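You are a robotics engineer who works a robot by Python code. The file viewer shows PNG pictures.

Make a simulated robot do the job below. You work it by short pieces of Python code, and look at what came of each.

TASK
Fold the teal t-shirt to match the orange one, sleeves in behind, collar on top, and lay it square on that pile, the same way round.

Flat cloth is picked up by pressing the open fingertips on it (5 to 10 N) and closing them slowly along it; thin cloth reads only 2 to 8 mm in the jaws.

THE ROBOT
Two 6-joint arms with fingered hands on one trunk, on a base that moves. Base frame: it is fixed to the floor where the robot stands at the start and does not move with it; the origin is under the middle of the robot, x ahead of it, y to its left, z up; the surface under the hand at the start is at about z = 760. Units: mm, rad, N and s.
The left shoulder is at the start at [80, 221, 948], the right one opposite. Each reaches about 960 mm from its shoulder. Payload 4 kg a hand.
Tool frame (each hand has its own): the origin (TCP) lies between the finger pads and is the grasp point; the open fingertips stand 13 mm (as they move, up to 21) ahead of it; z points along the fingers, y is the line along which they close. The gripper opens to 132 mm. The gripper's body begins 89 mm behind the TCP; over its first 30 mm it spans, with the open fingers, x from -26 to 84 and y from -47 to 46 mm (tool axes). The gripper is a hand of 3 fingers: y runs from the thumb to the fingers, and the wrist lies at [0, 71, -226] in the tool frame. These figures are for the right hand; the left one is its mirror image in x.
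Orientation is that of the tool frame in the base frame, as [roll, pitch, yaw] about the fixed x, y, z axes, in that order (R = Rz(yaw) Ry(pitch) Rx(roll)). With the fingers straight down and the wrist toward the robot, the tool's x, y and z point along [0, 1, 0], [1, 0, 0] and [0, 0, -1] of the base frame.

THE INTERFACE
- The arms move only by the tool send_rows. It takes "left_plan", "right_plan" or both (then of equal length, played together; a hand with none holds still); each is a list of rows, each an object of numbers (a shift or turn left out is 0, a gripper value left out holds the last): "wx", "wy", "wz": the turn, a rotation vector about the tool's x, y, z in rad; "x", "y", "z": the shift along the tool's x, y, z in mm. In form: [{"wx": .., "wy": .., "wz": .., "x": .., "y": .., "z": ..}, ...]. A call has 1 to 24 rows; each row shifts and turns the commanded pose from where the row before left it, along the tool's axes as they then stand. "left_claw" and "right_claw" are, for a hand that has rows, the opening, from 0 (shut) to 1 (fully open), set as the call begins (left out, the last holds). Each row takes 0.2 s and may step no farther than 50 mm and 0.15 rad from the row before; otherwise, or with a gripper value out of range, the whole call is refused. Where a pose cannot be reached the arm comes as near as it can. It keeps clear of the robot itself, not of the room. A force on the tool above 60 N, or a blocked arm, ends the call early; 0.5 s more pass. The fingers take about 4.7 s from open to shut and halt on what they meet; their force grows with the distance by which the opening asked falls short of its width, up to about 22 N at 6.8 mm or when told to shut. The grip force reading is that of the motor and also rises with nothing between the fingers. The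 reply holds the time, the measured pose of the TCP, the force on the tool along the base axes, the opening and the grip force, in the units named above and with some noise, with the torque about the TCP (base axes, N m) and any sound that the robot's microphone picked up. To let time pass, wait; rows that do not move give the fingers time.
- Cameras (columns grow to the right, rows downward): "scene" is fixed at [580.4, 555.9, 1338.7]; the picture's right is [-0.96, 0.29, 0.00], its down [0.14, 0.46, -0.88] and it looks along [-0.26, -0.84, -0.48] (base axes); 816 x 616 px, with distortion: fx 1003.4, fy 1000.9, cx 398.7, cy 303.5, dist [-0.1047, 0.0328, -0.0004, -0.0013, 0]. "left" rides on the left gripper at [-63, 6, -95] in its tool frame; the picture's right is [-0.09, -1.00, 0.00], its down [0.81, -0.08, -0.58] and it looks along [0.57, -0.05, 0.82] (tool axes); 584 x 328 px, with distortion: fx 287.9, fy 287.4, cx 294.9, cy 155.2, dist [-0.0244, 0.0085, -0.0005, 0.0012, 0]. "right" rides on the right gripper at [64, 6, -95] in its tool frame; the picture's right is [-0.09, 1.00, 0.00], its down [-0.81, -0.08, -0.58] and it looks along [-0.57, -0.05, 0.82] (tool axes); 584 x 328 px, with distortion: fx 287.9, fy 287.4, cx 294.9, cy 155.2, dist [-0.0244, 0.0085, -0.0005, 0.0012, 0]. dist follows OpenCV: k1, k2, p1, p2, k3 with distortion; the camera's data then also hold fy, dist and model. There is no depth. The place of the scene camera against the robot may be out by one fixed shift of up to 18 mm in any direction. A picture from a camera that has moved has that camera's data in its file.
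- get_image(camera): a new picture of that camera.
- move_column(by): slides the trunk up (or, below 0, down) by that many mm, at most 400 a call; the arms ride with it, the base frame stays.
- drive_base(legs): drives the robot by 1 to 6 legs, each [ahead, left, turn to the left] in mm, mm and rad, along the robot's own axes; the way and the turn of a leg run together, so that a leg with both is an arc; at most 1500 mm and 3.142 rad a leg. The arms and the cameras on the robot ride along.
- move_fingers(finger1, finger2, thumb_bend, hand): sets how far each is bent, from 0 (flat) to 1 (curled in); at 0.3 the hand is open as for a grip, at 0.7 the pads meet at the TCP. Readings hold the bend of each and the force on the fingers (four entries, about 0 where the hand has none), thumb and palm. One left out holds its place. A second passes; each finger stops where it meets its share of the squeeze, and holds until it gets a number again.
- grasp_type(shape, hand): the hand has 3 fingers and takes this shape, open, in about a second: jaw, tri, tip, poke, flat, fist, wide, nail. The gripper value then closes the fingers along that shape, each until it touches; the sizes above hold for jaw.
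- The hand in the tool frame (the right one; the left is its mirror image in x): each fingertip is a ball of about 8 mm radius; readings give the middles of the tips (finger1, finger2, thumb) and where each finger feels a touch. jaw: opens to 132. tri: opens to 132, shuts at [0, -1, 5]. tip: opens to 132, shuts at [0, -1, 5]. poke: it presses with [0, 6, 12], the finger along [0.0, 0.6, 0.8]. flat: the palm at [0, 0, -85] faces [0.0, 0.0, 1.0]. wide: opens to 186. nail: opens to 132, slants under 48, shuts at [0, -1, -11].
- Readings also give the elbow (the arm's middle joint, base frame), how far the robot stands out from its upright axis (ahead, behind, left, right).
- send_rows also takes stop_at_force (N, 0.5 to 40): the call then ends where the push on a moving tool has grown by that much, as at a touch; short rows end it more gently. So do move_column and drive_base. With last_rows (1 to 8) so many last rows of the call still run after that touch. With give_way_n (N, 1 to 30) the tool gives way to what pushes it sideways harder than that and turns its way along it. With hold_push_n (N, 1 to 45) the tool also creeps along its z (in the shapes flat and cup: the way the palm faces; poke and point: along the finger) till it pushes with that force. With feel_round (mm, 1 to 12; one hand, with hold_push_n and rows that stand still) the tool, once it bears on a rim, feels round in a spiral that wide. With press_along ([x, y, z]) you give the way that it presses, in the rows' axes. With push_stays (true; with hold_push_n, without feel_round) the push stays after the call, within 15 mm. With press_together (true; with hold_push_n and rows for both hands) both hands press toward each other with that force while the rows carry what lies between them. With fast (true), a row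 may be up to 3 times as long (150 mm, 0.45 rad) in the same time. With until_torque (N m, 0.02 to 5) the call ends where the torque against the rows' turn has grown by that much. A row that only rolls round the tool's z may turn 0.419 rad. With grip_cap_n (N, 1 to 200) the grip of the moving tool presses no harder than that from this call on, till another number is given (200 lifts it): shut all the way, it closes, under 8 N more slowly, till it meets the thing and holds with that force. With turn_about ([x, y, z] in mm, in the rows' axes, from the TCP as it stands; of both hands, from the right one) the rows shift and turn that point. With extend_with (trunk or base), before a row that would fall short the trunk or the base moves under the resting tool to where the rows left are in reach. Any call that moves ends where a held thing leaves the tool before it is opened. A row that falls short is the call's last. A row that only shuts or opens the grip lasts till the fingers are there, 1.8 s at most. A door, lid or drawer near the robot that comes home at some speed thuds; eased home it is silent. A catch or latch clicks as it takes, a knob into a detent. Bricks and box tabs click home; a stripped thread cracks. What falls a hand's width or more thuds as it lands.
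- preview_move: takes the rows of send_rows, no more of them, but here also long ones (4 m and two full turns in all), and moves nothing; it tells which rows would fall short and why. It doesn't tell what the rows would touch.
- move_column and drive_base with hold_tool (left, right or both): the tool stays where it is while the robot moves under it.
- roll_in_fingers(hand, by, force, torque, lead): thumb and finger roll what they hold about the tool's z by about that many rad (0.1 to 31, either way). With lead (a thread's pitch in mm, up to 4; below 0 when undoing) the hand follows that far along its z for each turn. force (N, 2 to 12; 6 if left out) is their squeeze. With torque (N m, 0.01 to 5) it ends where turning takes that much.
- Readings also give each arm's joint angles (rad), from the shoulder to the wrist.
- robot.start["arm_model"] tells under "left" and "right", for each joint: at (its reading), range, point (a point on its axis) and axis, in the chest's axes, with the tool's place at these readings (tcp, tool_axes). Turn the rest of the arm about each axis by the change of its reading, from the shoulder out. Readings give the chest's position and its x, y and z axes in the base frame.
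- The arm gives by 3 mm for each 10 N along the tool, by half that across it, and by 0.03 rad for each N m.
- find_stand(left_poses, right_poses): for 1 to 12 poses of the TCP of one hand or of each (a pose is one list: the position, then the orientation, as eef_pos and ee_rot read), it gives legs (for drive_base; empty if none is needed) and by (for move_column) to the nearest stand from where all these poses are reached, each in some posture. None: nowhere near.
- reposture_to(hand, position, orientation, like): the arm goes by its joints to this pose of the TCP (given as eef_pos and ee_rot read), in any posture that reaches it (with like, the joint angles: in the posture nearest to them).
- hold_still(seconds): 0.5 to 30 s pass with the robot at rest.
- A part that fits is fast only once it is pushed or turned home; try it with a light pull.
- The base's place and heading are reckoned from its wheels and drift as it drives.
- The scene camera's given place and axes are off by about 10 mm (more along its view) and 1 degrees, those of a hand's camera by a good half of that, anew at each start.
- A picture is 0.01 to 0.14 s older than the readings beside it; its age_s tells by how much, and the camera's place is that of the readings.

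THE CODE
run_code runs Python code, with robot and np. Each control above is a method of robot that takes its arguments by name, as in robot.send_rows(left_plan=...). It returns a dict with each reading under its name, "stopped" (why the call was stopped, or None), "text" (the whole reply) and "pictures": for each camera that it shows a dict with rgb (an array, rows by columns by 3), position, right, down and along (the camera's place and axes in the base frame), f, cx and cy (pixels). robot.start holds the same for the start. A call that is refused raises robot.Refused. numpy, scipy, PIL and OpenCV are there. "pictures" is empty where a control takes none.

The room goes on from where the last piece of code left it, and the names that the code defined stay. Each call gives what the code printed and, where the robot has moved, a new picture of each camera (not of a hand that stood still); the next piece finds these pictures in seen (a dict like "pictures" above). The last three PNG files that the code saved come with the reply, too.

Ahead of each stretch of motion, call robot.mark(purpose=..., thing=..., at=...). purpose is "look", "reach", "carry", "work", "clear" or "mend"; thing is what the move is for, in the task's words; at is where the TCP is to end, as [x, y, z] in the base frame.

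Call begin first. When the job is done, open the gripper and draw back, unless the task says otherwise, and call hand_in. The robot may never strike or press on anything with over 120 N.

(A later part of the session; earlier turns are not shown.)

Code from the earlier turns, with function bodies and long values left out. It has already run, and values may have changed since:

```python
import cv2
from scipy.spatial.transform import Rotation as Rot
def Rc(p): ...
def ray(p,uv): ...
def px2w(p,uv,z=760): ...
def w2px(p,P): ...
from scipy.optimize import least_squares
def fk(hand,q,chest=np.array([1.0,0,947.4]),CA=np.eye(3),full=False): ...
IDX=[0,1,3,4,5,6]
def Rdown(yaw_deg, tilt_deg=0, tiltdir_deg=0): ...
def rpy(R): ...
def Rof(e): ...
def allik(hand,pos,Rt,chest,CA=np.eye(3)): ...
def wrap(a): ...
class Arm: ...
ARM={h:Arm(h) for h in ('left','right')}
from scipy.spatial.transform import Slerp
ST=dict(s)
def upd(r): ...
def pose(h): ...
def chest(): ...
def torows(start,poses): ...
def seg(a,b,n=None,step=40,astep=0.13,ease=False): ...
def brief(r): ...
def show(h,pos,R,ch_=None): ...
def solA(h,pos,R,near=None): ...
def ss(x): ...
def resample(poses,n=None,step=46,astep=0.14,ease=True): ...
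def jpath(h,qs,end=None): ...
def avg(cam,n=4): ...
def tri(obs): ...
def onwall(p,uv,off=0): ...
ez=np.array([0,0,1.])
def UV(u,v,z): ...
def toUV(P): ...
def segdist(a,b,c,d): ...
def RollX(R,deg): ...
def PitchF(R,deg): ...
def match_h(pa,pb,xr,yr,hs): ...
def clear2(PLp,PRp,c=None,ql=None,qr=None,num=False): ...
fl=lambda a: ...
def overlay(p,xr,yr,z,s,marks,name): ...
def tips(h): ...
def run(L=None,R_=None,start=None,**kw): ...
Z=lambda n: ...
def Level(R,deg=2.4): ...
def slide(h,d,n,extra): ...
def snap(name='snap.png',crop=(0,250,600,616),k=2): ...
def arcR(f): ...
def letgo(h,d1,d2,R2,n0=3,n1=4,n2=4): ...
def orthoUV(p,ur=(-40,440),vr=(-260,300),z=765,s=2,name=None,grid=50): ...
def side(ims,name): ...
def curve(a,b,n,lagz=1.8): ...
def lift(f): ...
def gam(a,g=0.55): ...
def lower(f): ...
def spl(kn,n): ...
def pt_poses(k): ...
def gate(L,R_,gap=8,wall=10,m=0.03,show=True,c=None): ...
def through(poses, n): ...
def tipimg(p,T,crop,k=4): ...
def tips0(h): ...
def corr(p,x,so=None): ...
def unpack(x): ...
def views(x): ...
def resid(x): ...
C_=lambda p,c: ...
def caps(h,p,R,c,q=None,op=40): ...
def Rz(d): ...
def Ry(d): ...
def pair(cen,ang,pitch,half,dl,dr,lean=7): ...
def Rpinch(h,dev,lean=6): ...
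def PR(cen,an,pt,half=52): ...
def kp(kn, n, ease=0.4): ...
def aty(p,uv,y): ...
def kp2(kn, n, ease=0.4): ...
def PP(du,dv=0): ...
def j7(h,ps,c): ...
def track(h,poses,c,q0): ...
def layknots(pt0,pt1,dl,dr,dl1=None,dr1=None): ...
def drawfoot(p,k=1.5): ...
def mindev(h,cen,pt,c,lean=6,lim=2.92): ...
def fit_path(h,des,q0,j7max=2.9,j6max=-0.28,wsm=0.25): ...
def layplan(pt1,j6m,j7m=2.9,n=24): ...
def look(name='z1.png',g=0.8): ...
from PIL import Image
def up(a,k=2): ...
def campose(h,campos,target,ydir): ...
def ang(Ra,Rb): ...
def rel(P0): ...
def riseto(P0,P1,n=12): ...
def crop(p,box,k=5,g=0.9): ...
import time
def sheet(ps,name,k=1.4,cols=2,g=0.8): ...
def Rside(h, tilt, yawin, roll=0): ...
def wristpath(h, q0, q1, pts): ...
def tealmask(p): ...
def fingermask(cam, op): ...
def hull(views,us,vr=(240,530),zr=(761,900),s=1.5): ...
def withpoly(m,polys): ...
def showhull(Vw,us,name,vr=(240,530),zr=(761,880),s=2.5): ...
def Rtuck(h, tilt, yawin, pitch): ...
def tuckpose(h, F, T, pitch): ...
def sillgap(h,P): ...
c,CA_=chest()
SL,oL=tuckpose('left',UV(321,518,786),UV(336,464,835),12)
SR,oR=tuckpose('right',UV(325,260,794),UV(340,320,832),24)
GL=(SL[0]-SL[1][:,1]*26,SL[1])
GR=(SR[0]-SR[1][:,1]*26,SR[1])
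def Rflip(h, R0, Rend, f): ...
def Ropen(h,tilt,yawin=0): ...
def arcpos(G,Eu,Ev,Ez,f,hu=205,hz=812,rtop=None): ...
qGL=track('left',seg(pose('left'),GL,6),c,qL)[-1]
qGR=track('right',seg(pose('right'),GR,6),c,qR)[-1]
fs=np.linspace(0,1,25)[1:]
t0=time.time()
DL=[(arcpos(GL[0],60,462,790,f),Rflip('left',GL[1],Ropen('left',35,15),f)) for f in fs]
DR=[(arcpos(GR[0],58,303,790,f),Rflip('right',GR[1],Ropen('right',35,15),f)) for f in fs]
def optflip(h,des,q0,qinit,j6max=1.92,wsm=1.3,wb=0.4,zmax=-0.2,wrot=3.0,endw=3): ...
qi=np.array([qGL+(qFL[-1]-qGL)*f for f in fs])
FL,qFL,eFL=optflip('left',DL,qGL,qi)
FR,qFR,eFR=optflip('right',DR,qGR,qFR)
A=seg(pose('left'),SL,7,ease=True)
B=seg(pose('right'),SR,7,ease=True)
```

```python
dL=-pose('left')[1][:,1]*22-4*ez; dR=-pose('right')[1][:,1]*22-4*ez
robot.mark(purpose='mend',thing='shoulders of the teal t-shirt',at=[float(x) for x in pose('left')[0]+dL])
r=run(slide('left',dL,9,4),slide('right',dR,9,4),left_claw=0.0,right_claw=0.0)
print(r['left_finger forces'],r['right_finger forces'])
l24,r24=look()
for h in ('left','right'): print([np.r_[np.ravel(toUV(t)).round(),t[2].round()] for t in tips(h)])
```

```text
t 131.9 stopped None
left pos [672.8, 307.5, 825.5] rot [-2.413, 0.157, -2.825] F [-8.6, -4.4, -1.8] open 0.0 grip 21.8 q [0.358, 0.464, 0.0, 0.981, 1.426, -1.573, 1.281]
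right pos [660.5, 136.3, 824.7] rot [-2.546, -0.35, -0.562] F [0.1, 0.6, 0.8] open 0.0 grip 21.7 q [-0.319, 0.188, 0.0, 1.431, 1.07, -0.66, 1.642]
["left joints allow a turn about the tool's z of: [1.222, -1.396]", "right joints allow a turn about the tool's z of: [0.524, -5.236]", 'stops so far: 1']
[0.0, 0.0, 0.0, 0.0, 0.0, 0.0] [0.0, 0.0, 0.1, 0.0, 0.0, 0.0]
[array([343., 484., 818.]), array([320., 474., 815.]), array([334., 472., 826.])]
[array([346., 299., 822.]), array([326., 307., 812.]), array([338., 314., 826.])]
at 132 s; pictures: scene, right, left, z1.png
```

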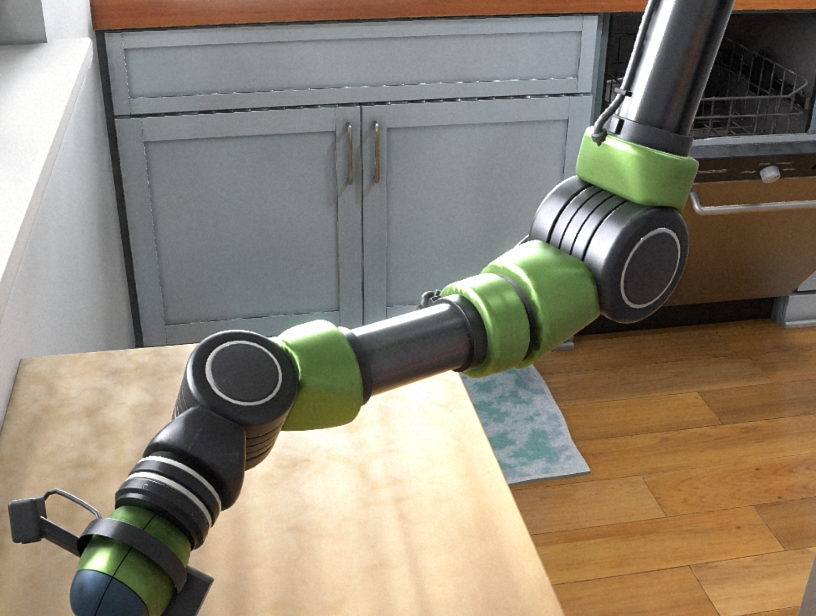

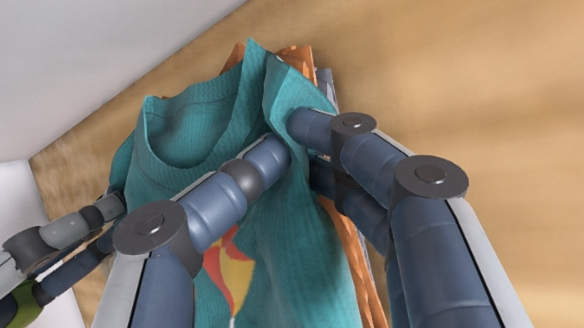

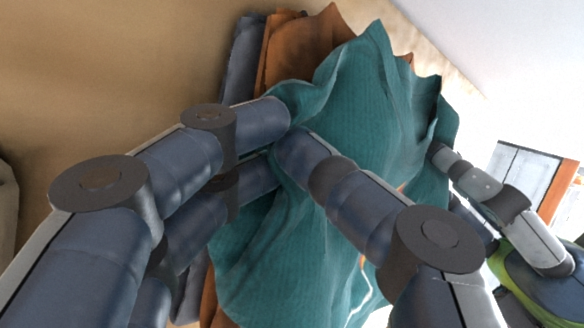

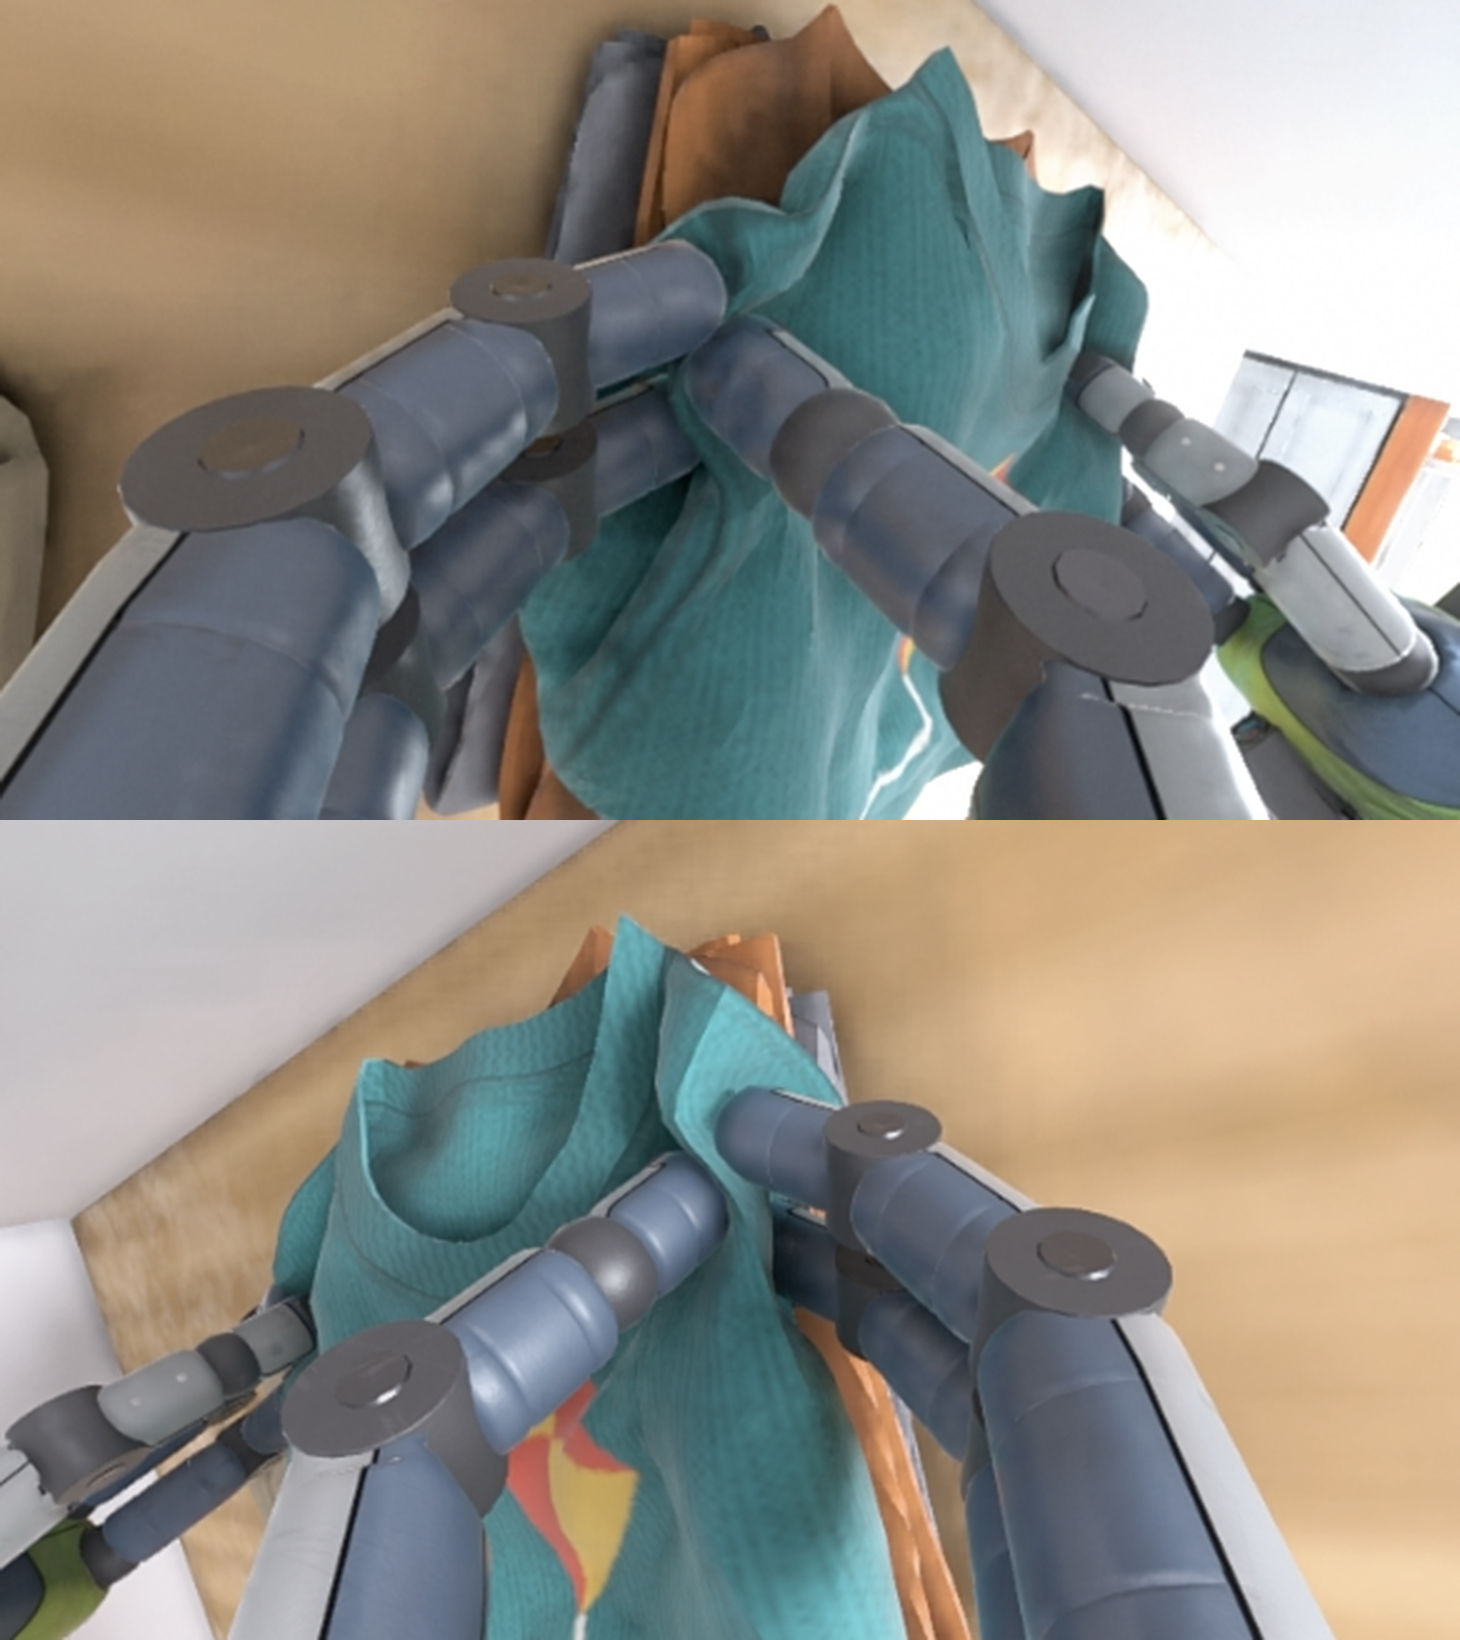

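```python
pa=avg('left',12); pb=avg('right',12)
def big(p,box,k=7,gain=1.25):
    a=np.clip((p['rgb']/255.)**0.75*255*gain,0,255).astype(np.uint8)
    I=Image.fromarray(a).crop(box); return I.resize((I.width*k,I.height*k),Image.LANCZOS)
side([big(pa,(235,65,345,235)),big(pb,(245,65,355,235),gain=1.05)],'zz.png')
print(ST['left_fingertips'],ST['right_fingertips'],ST['left_bend'],ST['right_bend'],ST.get('left_touch'),ST.get('right_touch'))
print(r['text'])
for nm in ('rL','rR','rr','rl','rr_'):
    a=globals()[nm]
    if isinstance(a,dict): print(nm,a.get('left_opening'),a.get('right_opening'))
```

```text
[[-12.1, 7.2, 5.8], [12.7, 6.9, 5.4], [-0.9, -4.9, 4.4]] [[12.0, 5.1, 5.5], [-12.3, 7.6, 6.4], [-0.3, -8.1, 4.2]] [0.7, 0.7, 0.7] [0.71, 0.7, 0.7] [None, None, [-1.5, -24.9, 14.4]] [[10.9, 21.3, 15.2], [-11.2, 20.8, 13.8], None]
t: 131.9
left_eef_pos: [672.8, 307.5, 825.5]
left_ee_rot: [-2.413, 0.157, -2.825]
left_wrist_force: [-8.6, -4.4, -1.8]
left_mean force: [-8.7, -4.29, -1.49]
left_moment: [0.01, -0.91, 0.98]
left_opening: 0.0
left_grip_force: 21.8
left_shape: jaw
left_bend: [0.7, 0.7, 0.7]
left_finger forces: [0.0, 0.0, 0.0, 0.0, 0.0, 0.0]
left_fingertips: [[-12.1, 7.2, 5.8], [12.7, 6.9, 5.4], [-0.9, -4.9, 4.4]]
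left_joint angles: [0.358, 0.464, 0.0, 0.981, 1.426, -1.573, 1.281]
left_elbow: [276.0, 376.0, 1028.0]
right_eef_pos: [660.5, 136.3, 824.7]
right_ee_rot: [-2.546, -0.35, -0.562]
right_wrist_force: [0.1, 0.6, 0.8]
right_mean force: [0.24, 0.51, 0.87]
right_moment: [-0.17, 0.05, -0.07]
right_opening: 0.0
right_grip_force: 21.7
right_shape: jaw
right_bend: [0.71, 0.7, 0.7]
right_finger forces: [0.0, 0.0, 0.1, 0.0, 0.0, 0.0]
right_fingertips: [[12.0, 5.1, 5.5], [-12.3, 7.6, 6.4], [-0.3, -8.1, 4.2]]
right_joint angles: [-0.319, 0.188, 0.0, 1.431, 1.07, -0.66, 1.642]
right_elbow: [191.0, -103.0, 985.0]
left joints allow a turn about the tool's z of: [1.222, -1.396]
right joints allow a turn about the tool's z of: [0.524, -5.236]
trunk travel left (down, up): [-599.0, 241.0]
robot x, y, heading: [5.8, 79.3, 0.004]
stands out: [710.0, 290.0, 460.0, 310.0]
chest position: [11.6, 84.4, 1346.4]
chest axes: [[1.0, 0.0028, -0.0027], [-0.0028, 1.0, -0.0008], [0.0027, 0.0008, 1.0]]
stops so far: 1
at 137 s; pictures: zz.png
```

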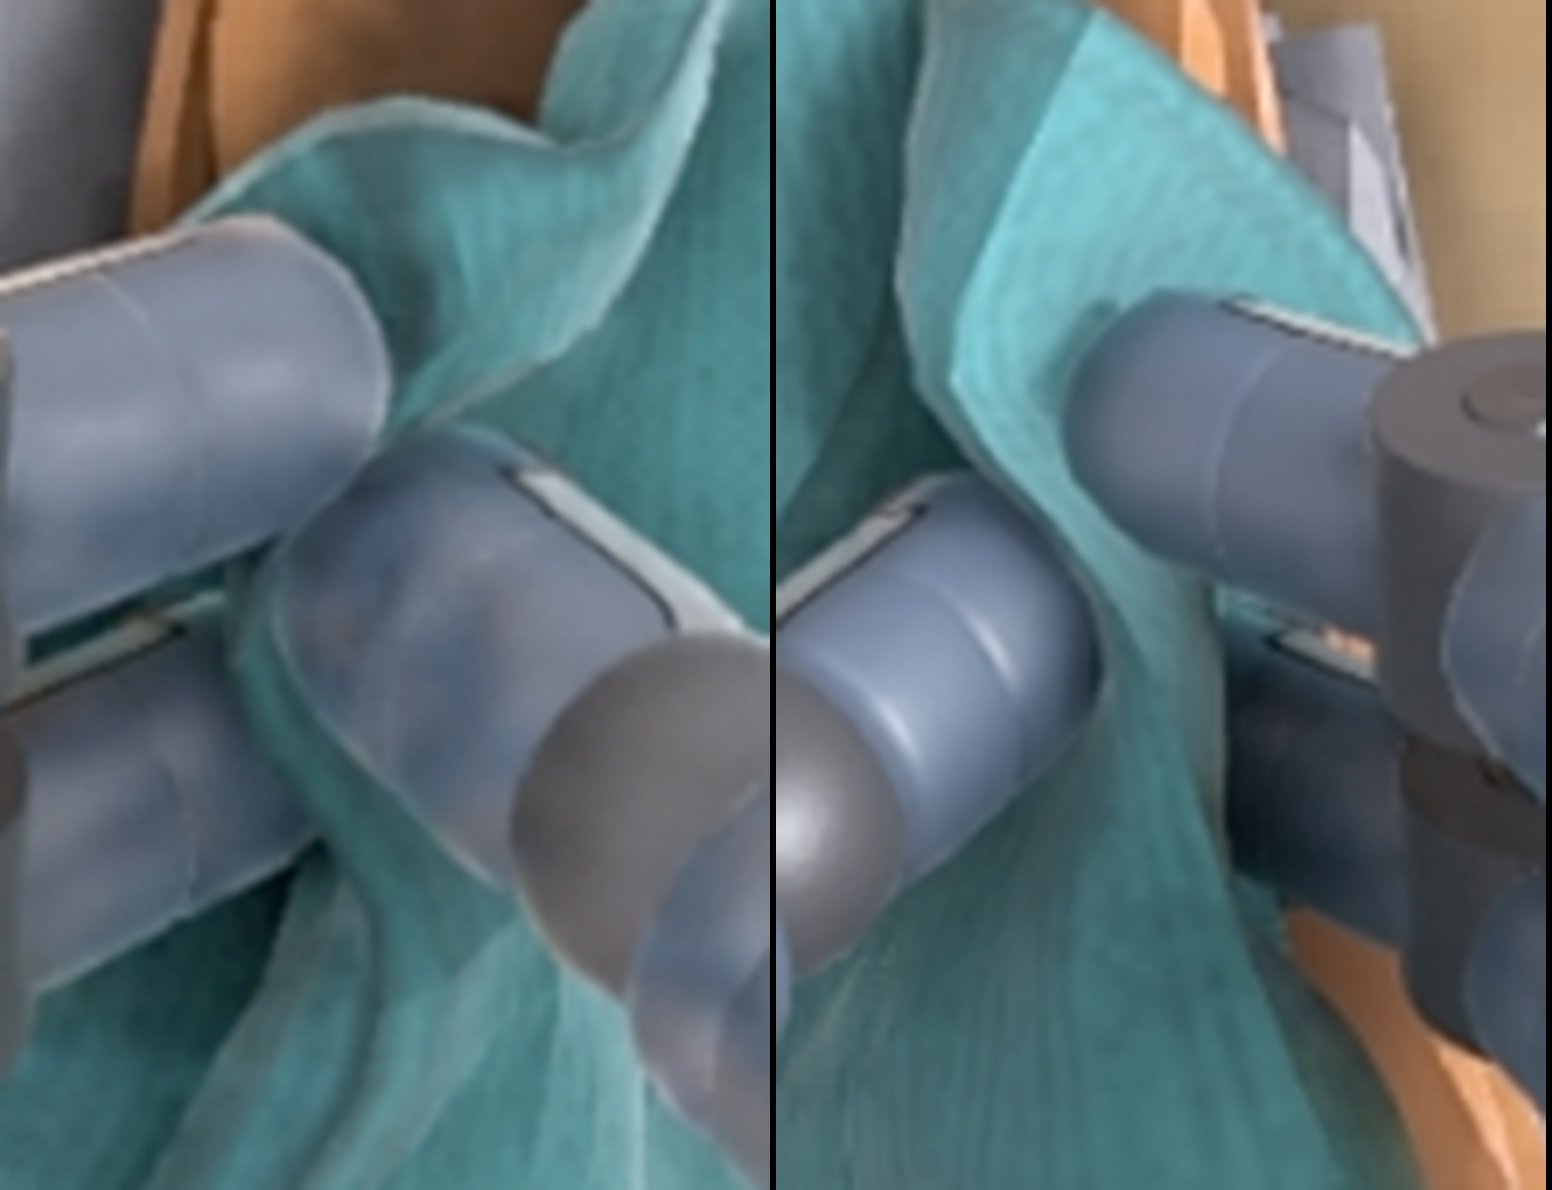

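```python
c,CA_=chest()
GL=pose('left'); GR=pose('right'); print(toUV(GL[0]),GL[0][2],toUV(GR[0]),GR[0][2])
qGL=np.array(ST['left_joint angles']); qGR=np.array(ST['right_joint angles'])
fs=np.linspace(0,1,25)[1:]
DL=[(arcpos(GL[0],62,482,788,f),Rflip('left',GL[1],Ropen('left',35,15),f)) for f in fs]
DR=[(arcpos(GR[0],58,301,788,f),Rflip('right',GR[1],Ropen('right',35,15),f)) for f in fs]
FL,qFL,eFL=optflip('left',DL,qGL,qFL); FR,qFR,eFR=optflip('right',DR,qGR,qFR)
for i in range(1,24,2):
    print(i,toUV(FL[i][0]).round(),FL[i][0][2].round(),'zL',FL[i][1][:,2].round(2),qFL[i].round(2),eFL[i].round(),eFR[i].round(),clear2(FL[i],FR[i],c,qFL[i],qFR[i]),sillgap('right',FR[i]))
def sync(A,B,step=44,astep=0.14,ease=(True,True)):
    d=[0]
    for i in range(len(A)-1):
        d.append(d[-1]+max(max(np.linalg.norm(X[i+1][0]-X[i][0])/step,np.radians(ang(X[i][1],X[i+1][1]))/astep) for X in (A,B))+1e-9)
    d=np.array(d); n=int(np.ceil(d[-1]+0.5*sum(ease))); w=np.ones(n)
    if ease[0]: w[0]=0.5
    if ease[1]: w[-1]=0.5
    ts=np.cumsum(w)/w.sum()*d[-1]; ts[-1]=d[-1]; out=[]
    for X in (A,B):
        Pp=np.array([p for p,_ in X]); sl=Slerp(d,Rot.from_matrix(np.array([R for _,R in X])))
        out.append([(np.array([np.interp(t,d,Pp[:,i]) for i in range(3)]),sl(t).as_matrix()) for t in ts])
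    return out
A1,B1=sync([GL]+FL[:8],[GR]+FR[:8]); print(len(A1))
print(robot.preview_move(left_plan=torows(GL,A1),right_plan=torows(GR,B1))['text'])
l_,r_=avg('left',2),avg('right',2); sheet([l_,r_],'z1.png')
```

```text
[[330.89 477.45]] 825.5 [[334.16 305.84]] 824.7
1 [[324. 478.]] 859.0 zL [ 0.44 -0.62 -0.65] [ 0.38  0.39  0.    1.13  1.5  -1.64  1.15] [-0.  1. -9.] [ 3. -3. -7.] gap 104 th/th mL 0.37 mR 1.06 wall 87 44 41
3 [[309. 478.]] 889.0 zL [ 0.55 -0.63 -0.55] [ 0.41  0.32  0.    1.26  1.56 -1.71  1.  ] [ -1.   2. -18.] [  7.  -4. -13.] gap 106 th/th mL 0.30 mR 1.00 wall 106 68 61
5 [[286. 479.]] 915.0 zL [ 0.63 -0.64 -0.44] [ 0.45  0.24  0.    1.4   1.6  -1.78  0.85] [ -2.   2. -28.] [ 10.  -3. -18.] gap 107 th/th mL 0.23 mR 0.95 wall 125 73 90
7 [[256. 479.]] 934.0 zL [ 0.7  -0.63 -0.34] [ 0.49  0.15  0.    1.53  1.61 -1.84  0.68] [ -3.   1. -39.] [ 13.  -1. -22.] gap 110 th/th mL 0.16 mR 0.79 wall 151 93 127
9 [[222. 479.]] 945.0 zL [ 0.76 -0.6  -0.25] [ 0.54  0.05  0.    1.67  1.56 -1.9   0.48] [ -6.  -1. -50.] [ 16.   2. -24.] gap 112 th/th mL 0.11 mR 0.57 wall 183 123 167
11 [[187. 480.]] 947.0 zL [ 0.81 -0.55 -0.2 ] [ 0.59 -0.06  0.    1.81  1.46 -1.92  0.25] [-11.  -6. -62.] [ 19.   5. -24.] gap 117 th/th mL 0.09 mR 0.36 wall 219 157 196
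13 [[151. 480.]] 938.0 zL [ 0.85 -0.49 -0.17] [ 0.65 -0.18  0.    1.94  1.3  -1.92 -0.03] [-19. -14. -71.] [ 18.   7. -23.] gap 123 th/th mL 0.09 mR 0.19 wall 256 172 215
15 [[119. 480.]] 921.0 zL [ 0.85 -0.5  -0.15] [ 0.7  -0.27  0.    2.01  1.09 -1.92 -0.4 ] [-27. -22. -70.] [ 15.   8. -22.] gap 132 th/f mL 0.09 mR 0.11 wall 289 184 230
17 [[ 92. 481.]] 895.0 zL [ 0.79 -0.58 -0.18] [ 0.75 -0.29  0.    2.02  0.87 -1.92 -0.82] [-33. -24. -58.] [ 11.   9. -21.] gap 138 th/f mL 0.09 mR 0.09 wall 316 204 247
19 [[ 73. 481.]] 863.0 zL [ 0.64 -0.7  -0.31] [ 0.72 -0.26  0.    2.    0.62 -1.92 -1.19] [-33. -19. -41.] [  7.  10. -17.] gap 128 f/f mL 0.09 mR 0.09 wall 335 225 264
21 [[ 62. 482.]] 826.0 zL [ 0.42 -0.75 -0.51] [ 0.61 -0.2   0.    1.97  0.35 -1.91 -1.46] [-21. -15. -24.] [  2.  10. -11.] gap 112 f/f mL 0.09 mR 0.10 wall 346 247 278
23 [[ 62. 482.]] 788.0 zL [ 0.21 -0.67 -0.71] [ 0.44 -0.16  0.    1.92  0.07 -1.84 -1.61] [ -2. -10. -10.] [-5.  8. -6.] gap 100 f/f mL 0.17 mR 0.15 wall 348 270 292
8
every row is in reach
left fingertips at the last pose, as now bent (base frame): [[612.0, 318.0, 940.0], [600.0, 315.0, 919.0], [600.0, 308.0, 935.0]]
right fingertips at the last pose, as now bent (base frame): [[598.0, 140.0, 944.0], [587.0, 143.0, 923.0], [583.0, 150.0, 940.0]]
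at 140 s; pictures: scene, z1.png
```

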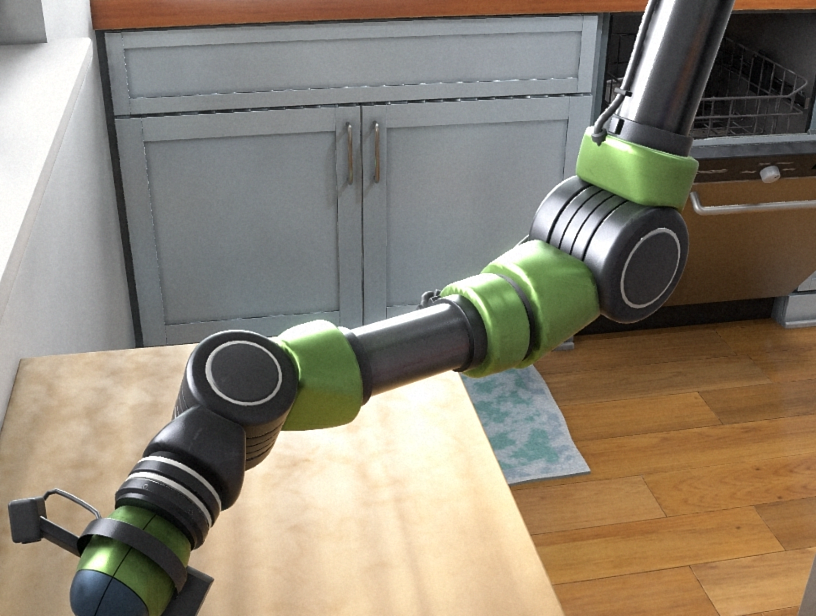

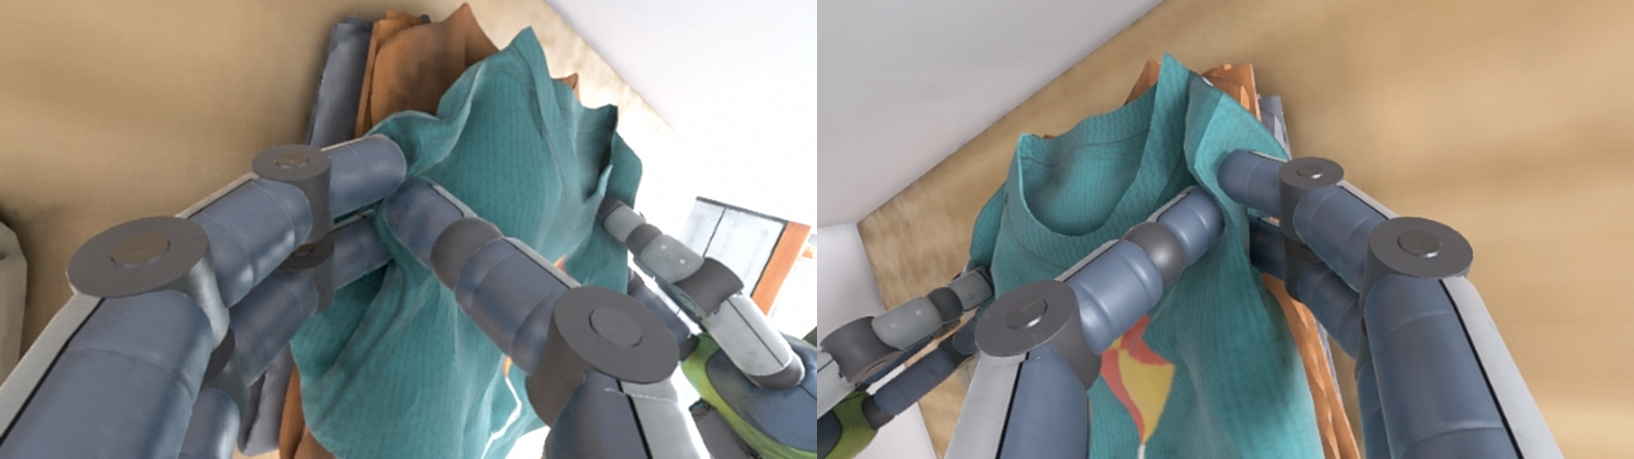

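```python
A1,B1=sync([GL]+FL[:6],[GR]+FR[:6],astep=0.11)
robot.mark(purpose='mend',thing='top half of the teal t-shirt',at=[float(x) for x in A1[-1][0]])
r=run(A1,B1)
l25,r25=look()
```

```text
t 142.4 stopped None
left pos [628.3, 312.4, 915.3] rot [-2.251, 0.792, -2.882] F [-7.5, -7.1, 0.2] open 0.0 grip 22.3 q [0.447, 0.239, 0.0, 1.403, 1.599, -1.773, 0.852]
right pos [615.4, 139.3, 917.9] rot [-2.175, -0.852, -0.407] F [0.6, -0.1, 0.9] open 0.0 grip 21.7 q [-0.223, 0.04, 0.0, 1.616, 1.592, -1.007, 0.775]
["left joints allow a turn about the tool's z of: [0.698, -1.92]", "right joints allow a turn about the tool's z of: [1.222, -4.538]", 'stops so far: 1']
at 143 s; pictures: scene, right, left, z1.png
```

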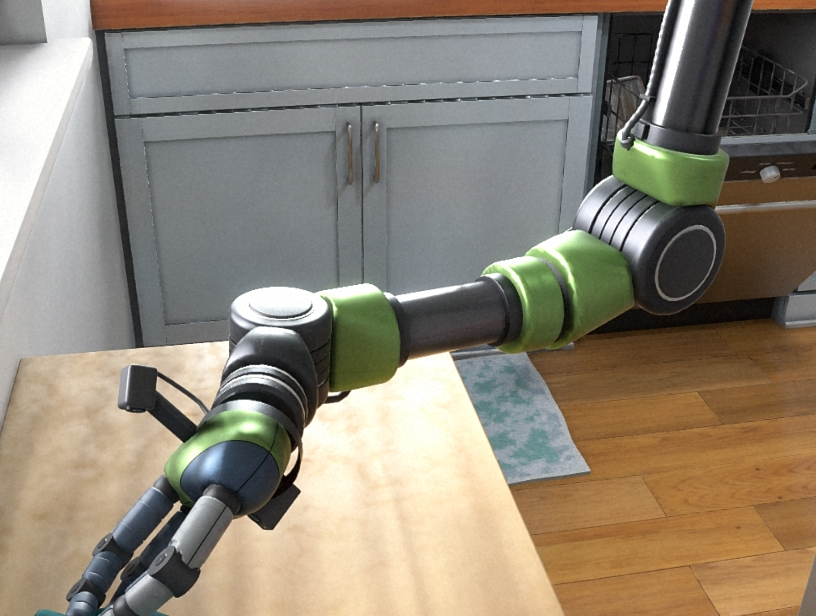

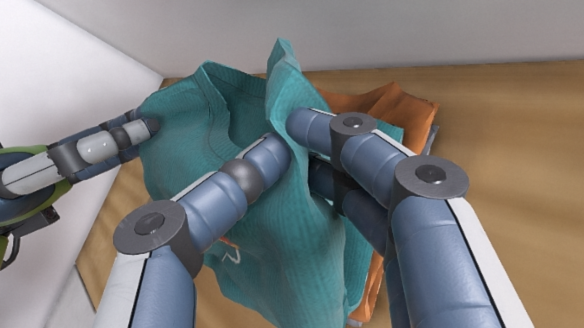

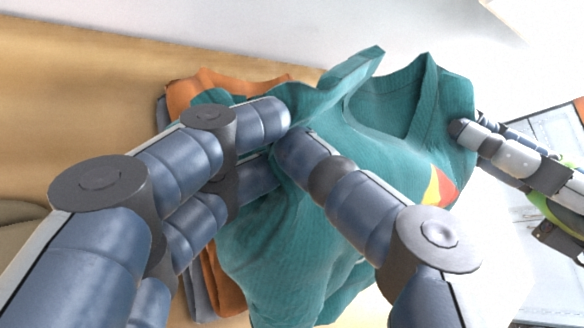

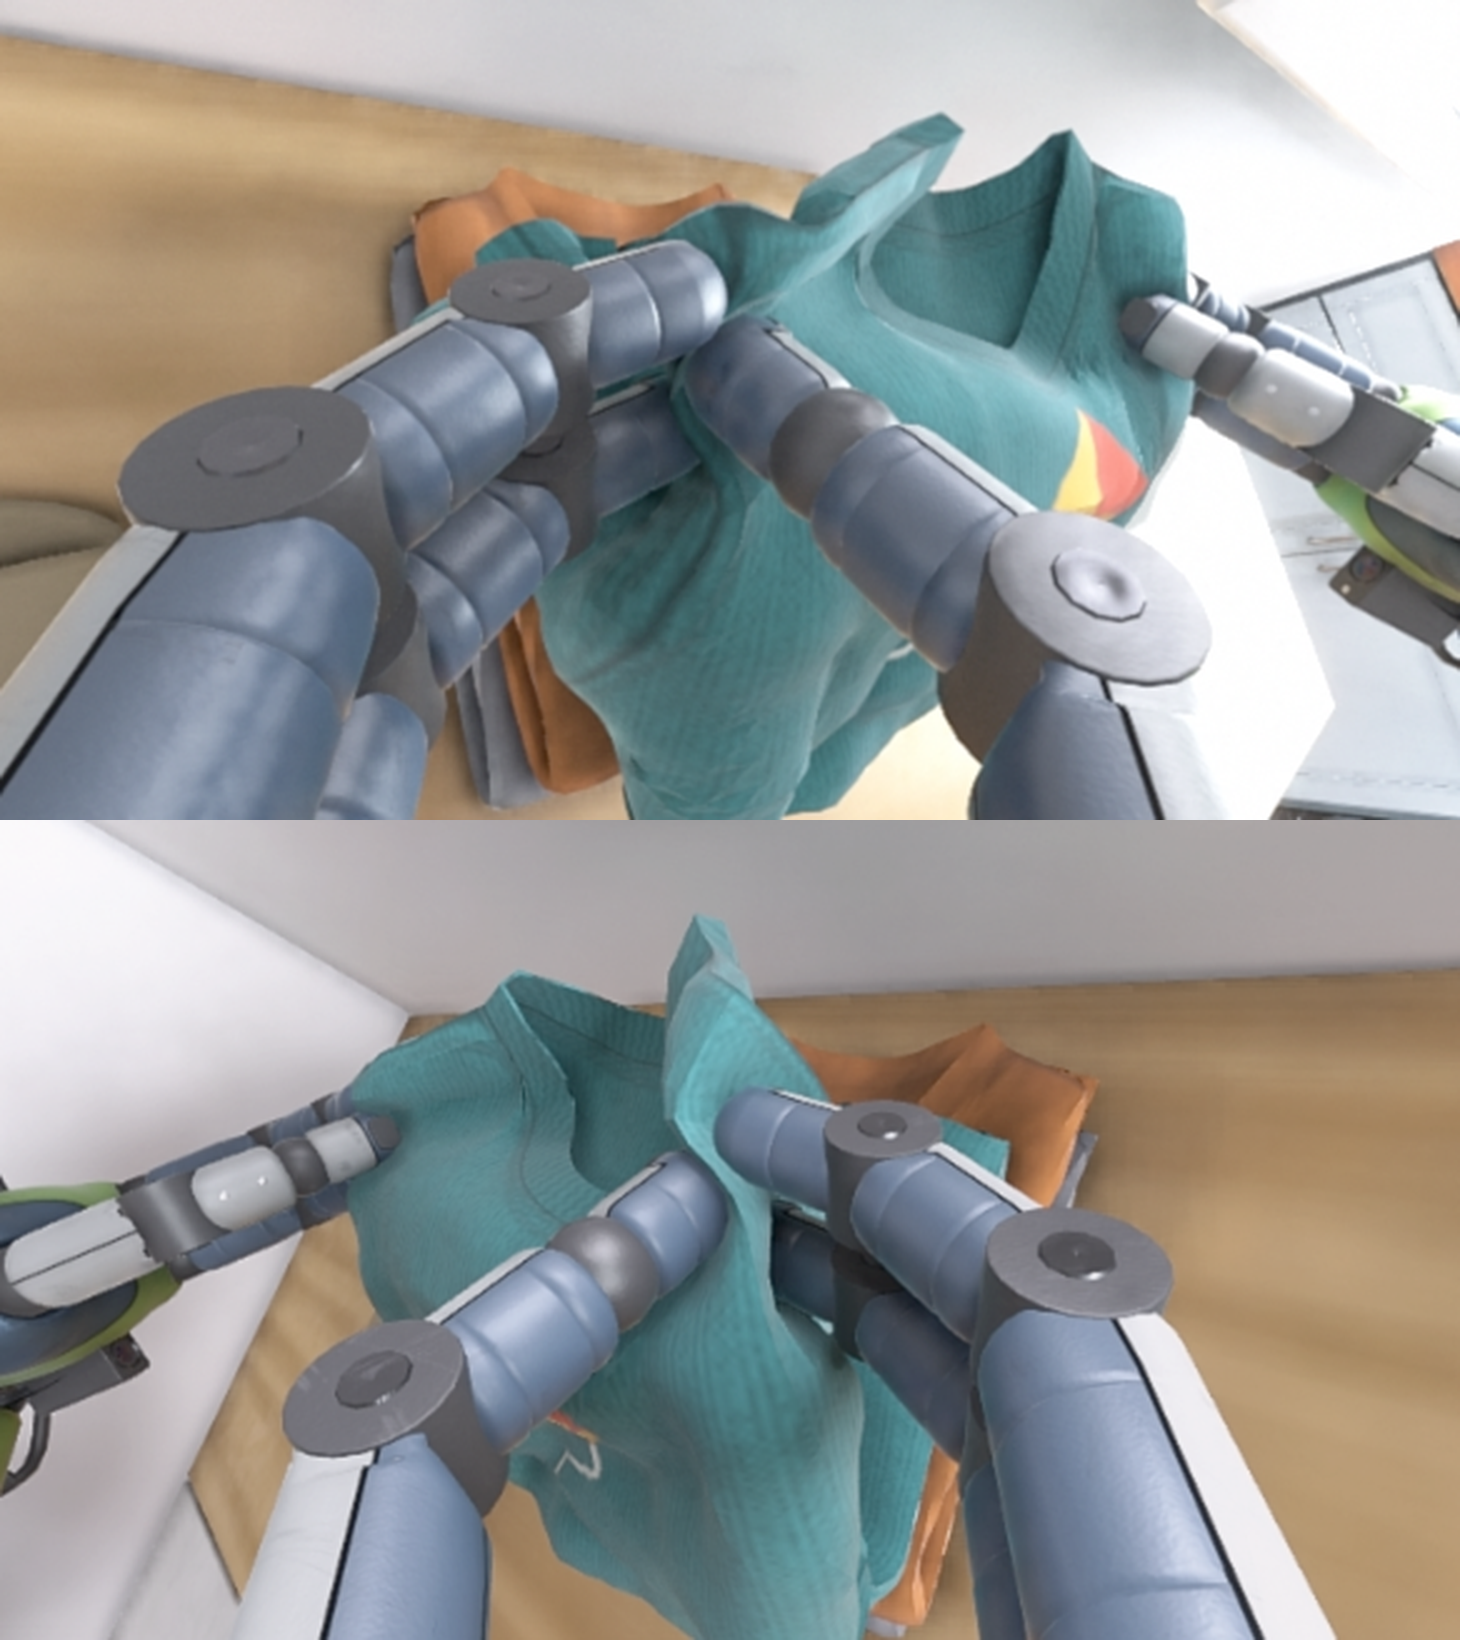

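```python
A2,B2=sync([pose('left')]+FL[6:],[pose('right')]+FR[6:],astep=0.143); print(len(A2))
pv=robot.preview_move(left_plan=torows(pose('left'),A2),right_plan=torows(pose('right'),B2)); print(pv['text'])
assert 'every row is in reach' in pv['text']
robot.mark(purpose='mend',thing='top half of the teal t-shirt',at=[float(x) for x in A2[-1][0]])
r=run(A2,B2)
l26,r26=look()
```

```text
22
every row is in reach
left fingertips at the last pose, as now bent (base frame): [[397.0, 325.0, 788.0], [420.0, 334.0, 787.0], [405.0, 337.0, 781.0]]
right fingertips at the last pose, as now bent (base frame): [[376.0, 168.0, 789.0], [398.0, 159.0, 785.0], [382.0, 153.0, 780.0]]
t 147.5 stopped None
left pos [405.0, 336.5, 787.7] rot [2.364, 0.07, 0.368] F [-2.9, -3.8, -2.2] open 0.0 grip 21.9 q [0.438, -0.155, 0.0, 1.918, 0.077, -1.836, -1.623]
right pos [384.0, 156.4, 788.4] rot [2.434, -0.164, 2.764] F [0.6, 3.2, 2.3] open 0.0 grip 22.1 q [-0.581, -0.079, 0.0, 1.857, 0.147, -1.861, -0.572]
["left joints allow a turn about the tool's z of: [1.222, -0.175]", "right joints allow a turn about the tool's z of: [3.665, -2.094]", 'stops so far: 1']
at 148 s; pictures: scene, right, left, z1.png
```

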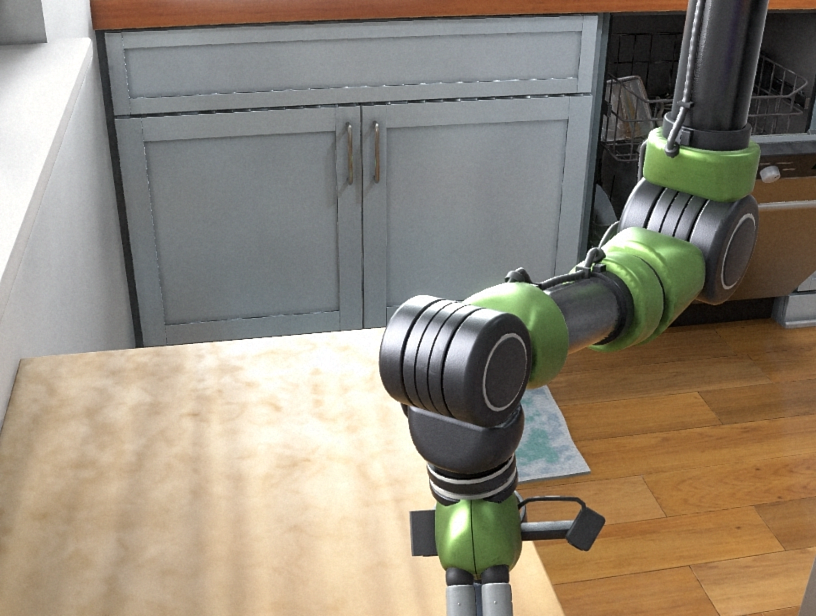

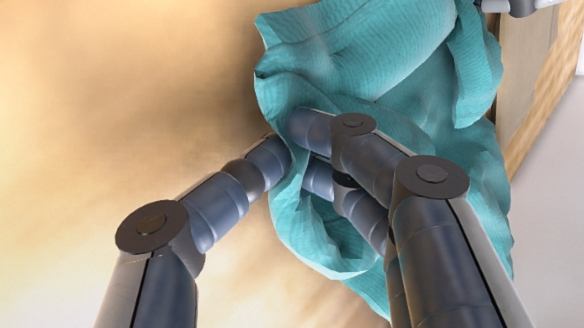

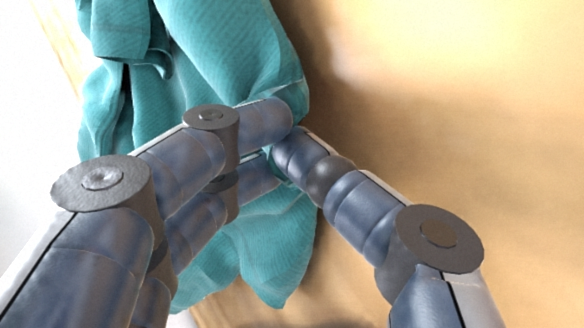

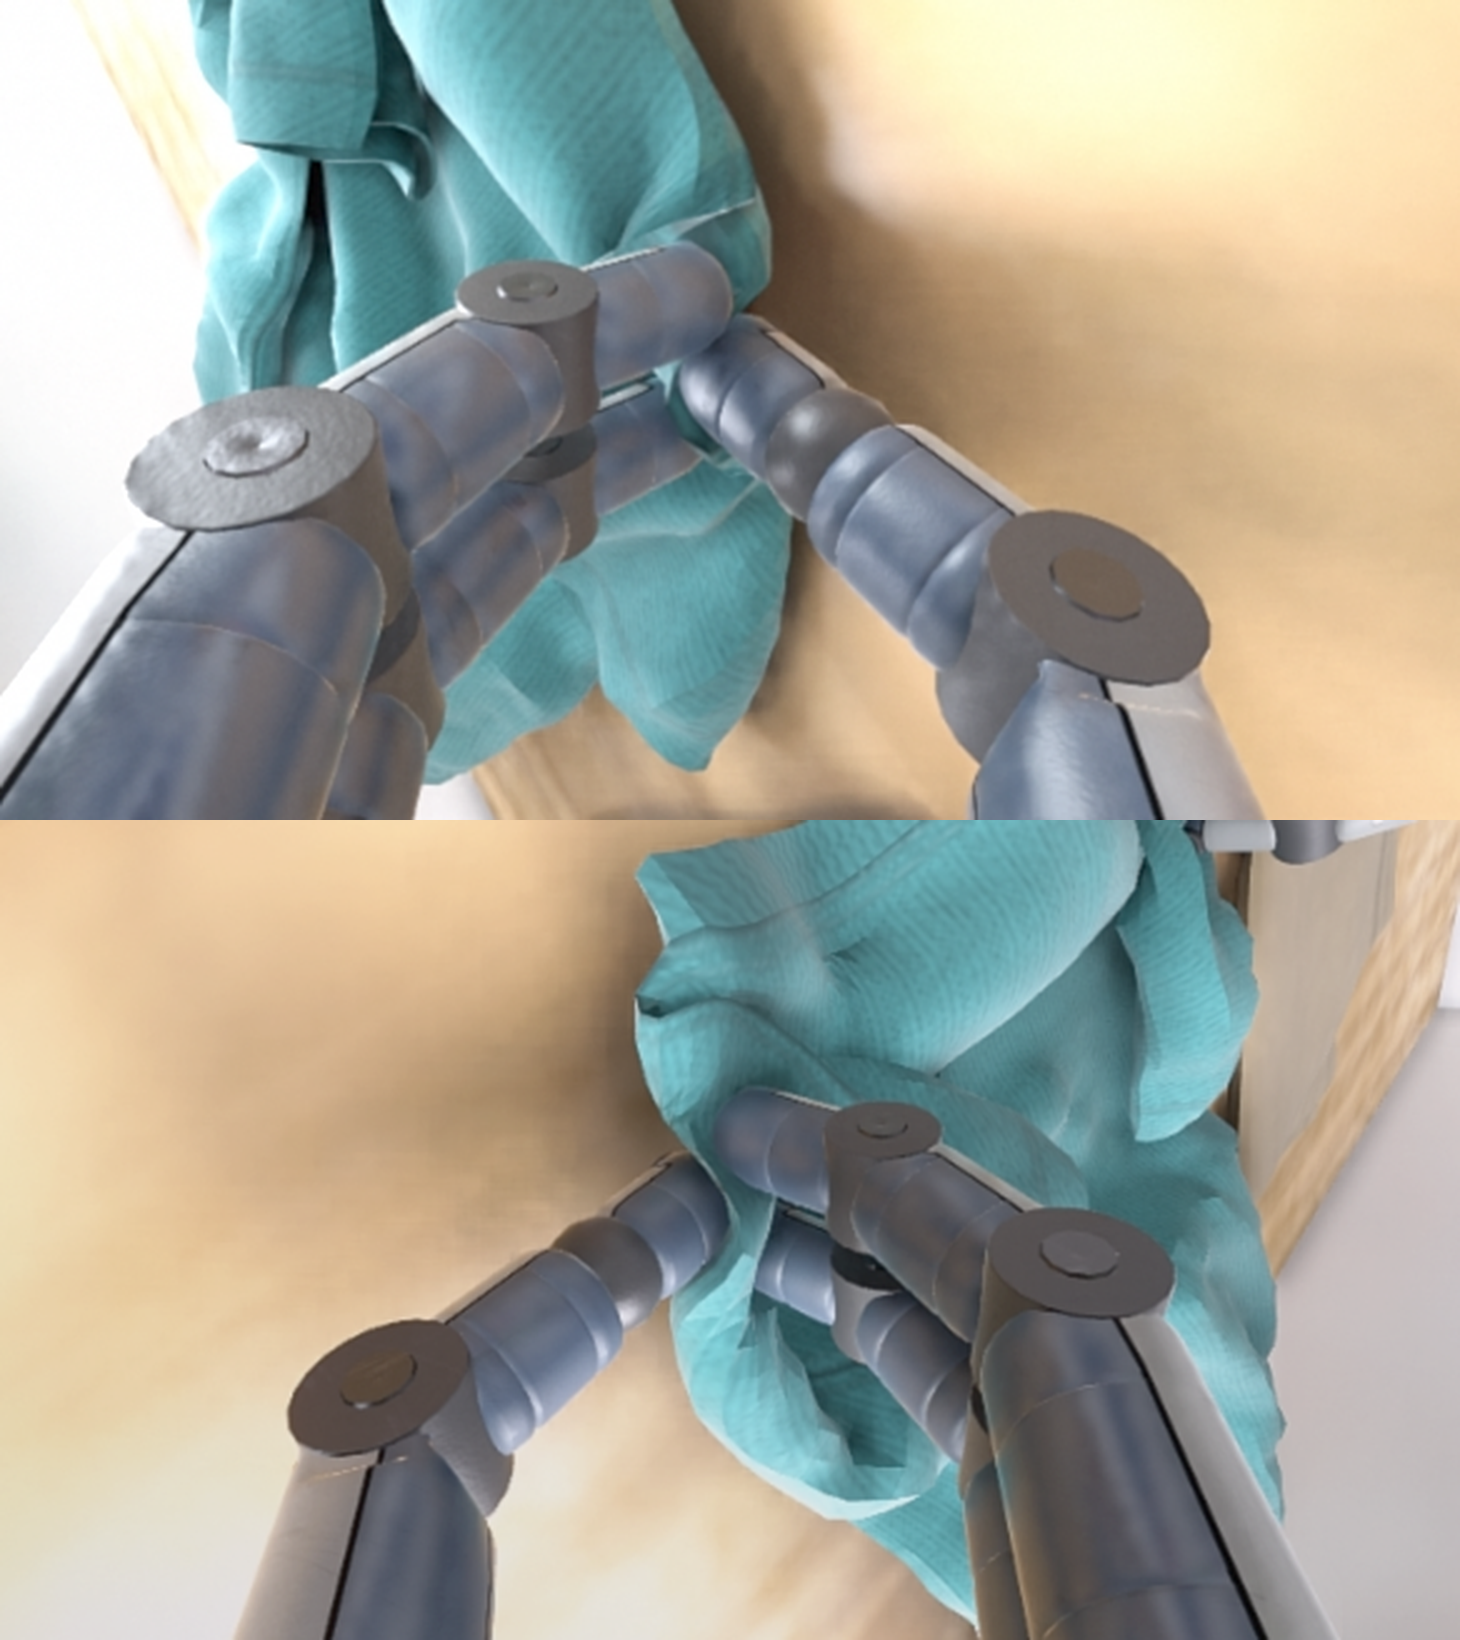

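```python
def virt(p,look_at,W=900,H=700,f=520,upv=None):
    # re-project a picture to an upright pinhole camera at the same place
    pos=np.array(p['position']); a=np.array(look_at,float)-pos; a/=np.linalg.norm(a)
    upv=ez if upv is None else upv
    rt=np.cross(a,upv); rt/=np.linalg.norm(rt); dn=np.cross(a,rt)
    X,Y=np.meshgrid((np.arange(W)-W/2)/f,(np.arange(H)-H/2)/f)
    D=a+X.reshape(-1,1)*rt+Y.reshape(-1,1)*dn
    uv=w2px(p,pos+200*D).astype(np.float32)
    bad=(D@np.array(p['along']))/np.linalg.norm(D,axis=1)<0.55; uv[bad]=-10
    return Image.fromarray(cv2.remap(gam(p['rgb'],0.9),uv[:,0].reshape(H,W),uv[:,1].reshape(H,W),cv2.INTER_CUBIC))
a_,b_=C_(l26,'left'),C_(r26,'right')
print(toUV(np.array(a_['position'])),a_['position'],toUV(np.array(b_['position'])),b_['position'])
side([virt(a_,UV(110,430,790)),virt(b_,UV(110,350,790))],'v.png')
side([orthoUV(p,(-30,300),(230,550),z=790,s=2.4) for p in (a_,b_)],'o1.png')
```

```text
[[-14.28 508.98]] [331.91 370.18 852.59] [[-13.86 259.85]] [309.75 122.03 877.07]
at 148 s; pictures: v.png, o1.png
```

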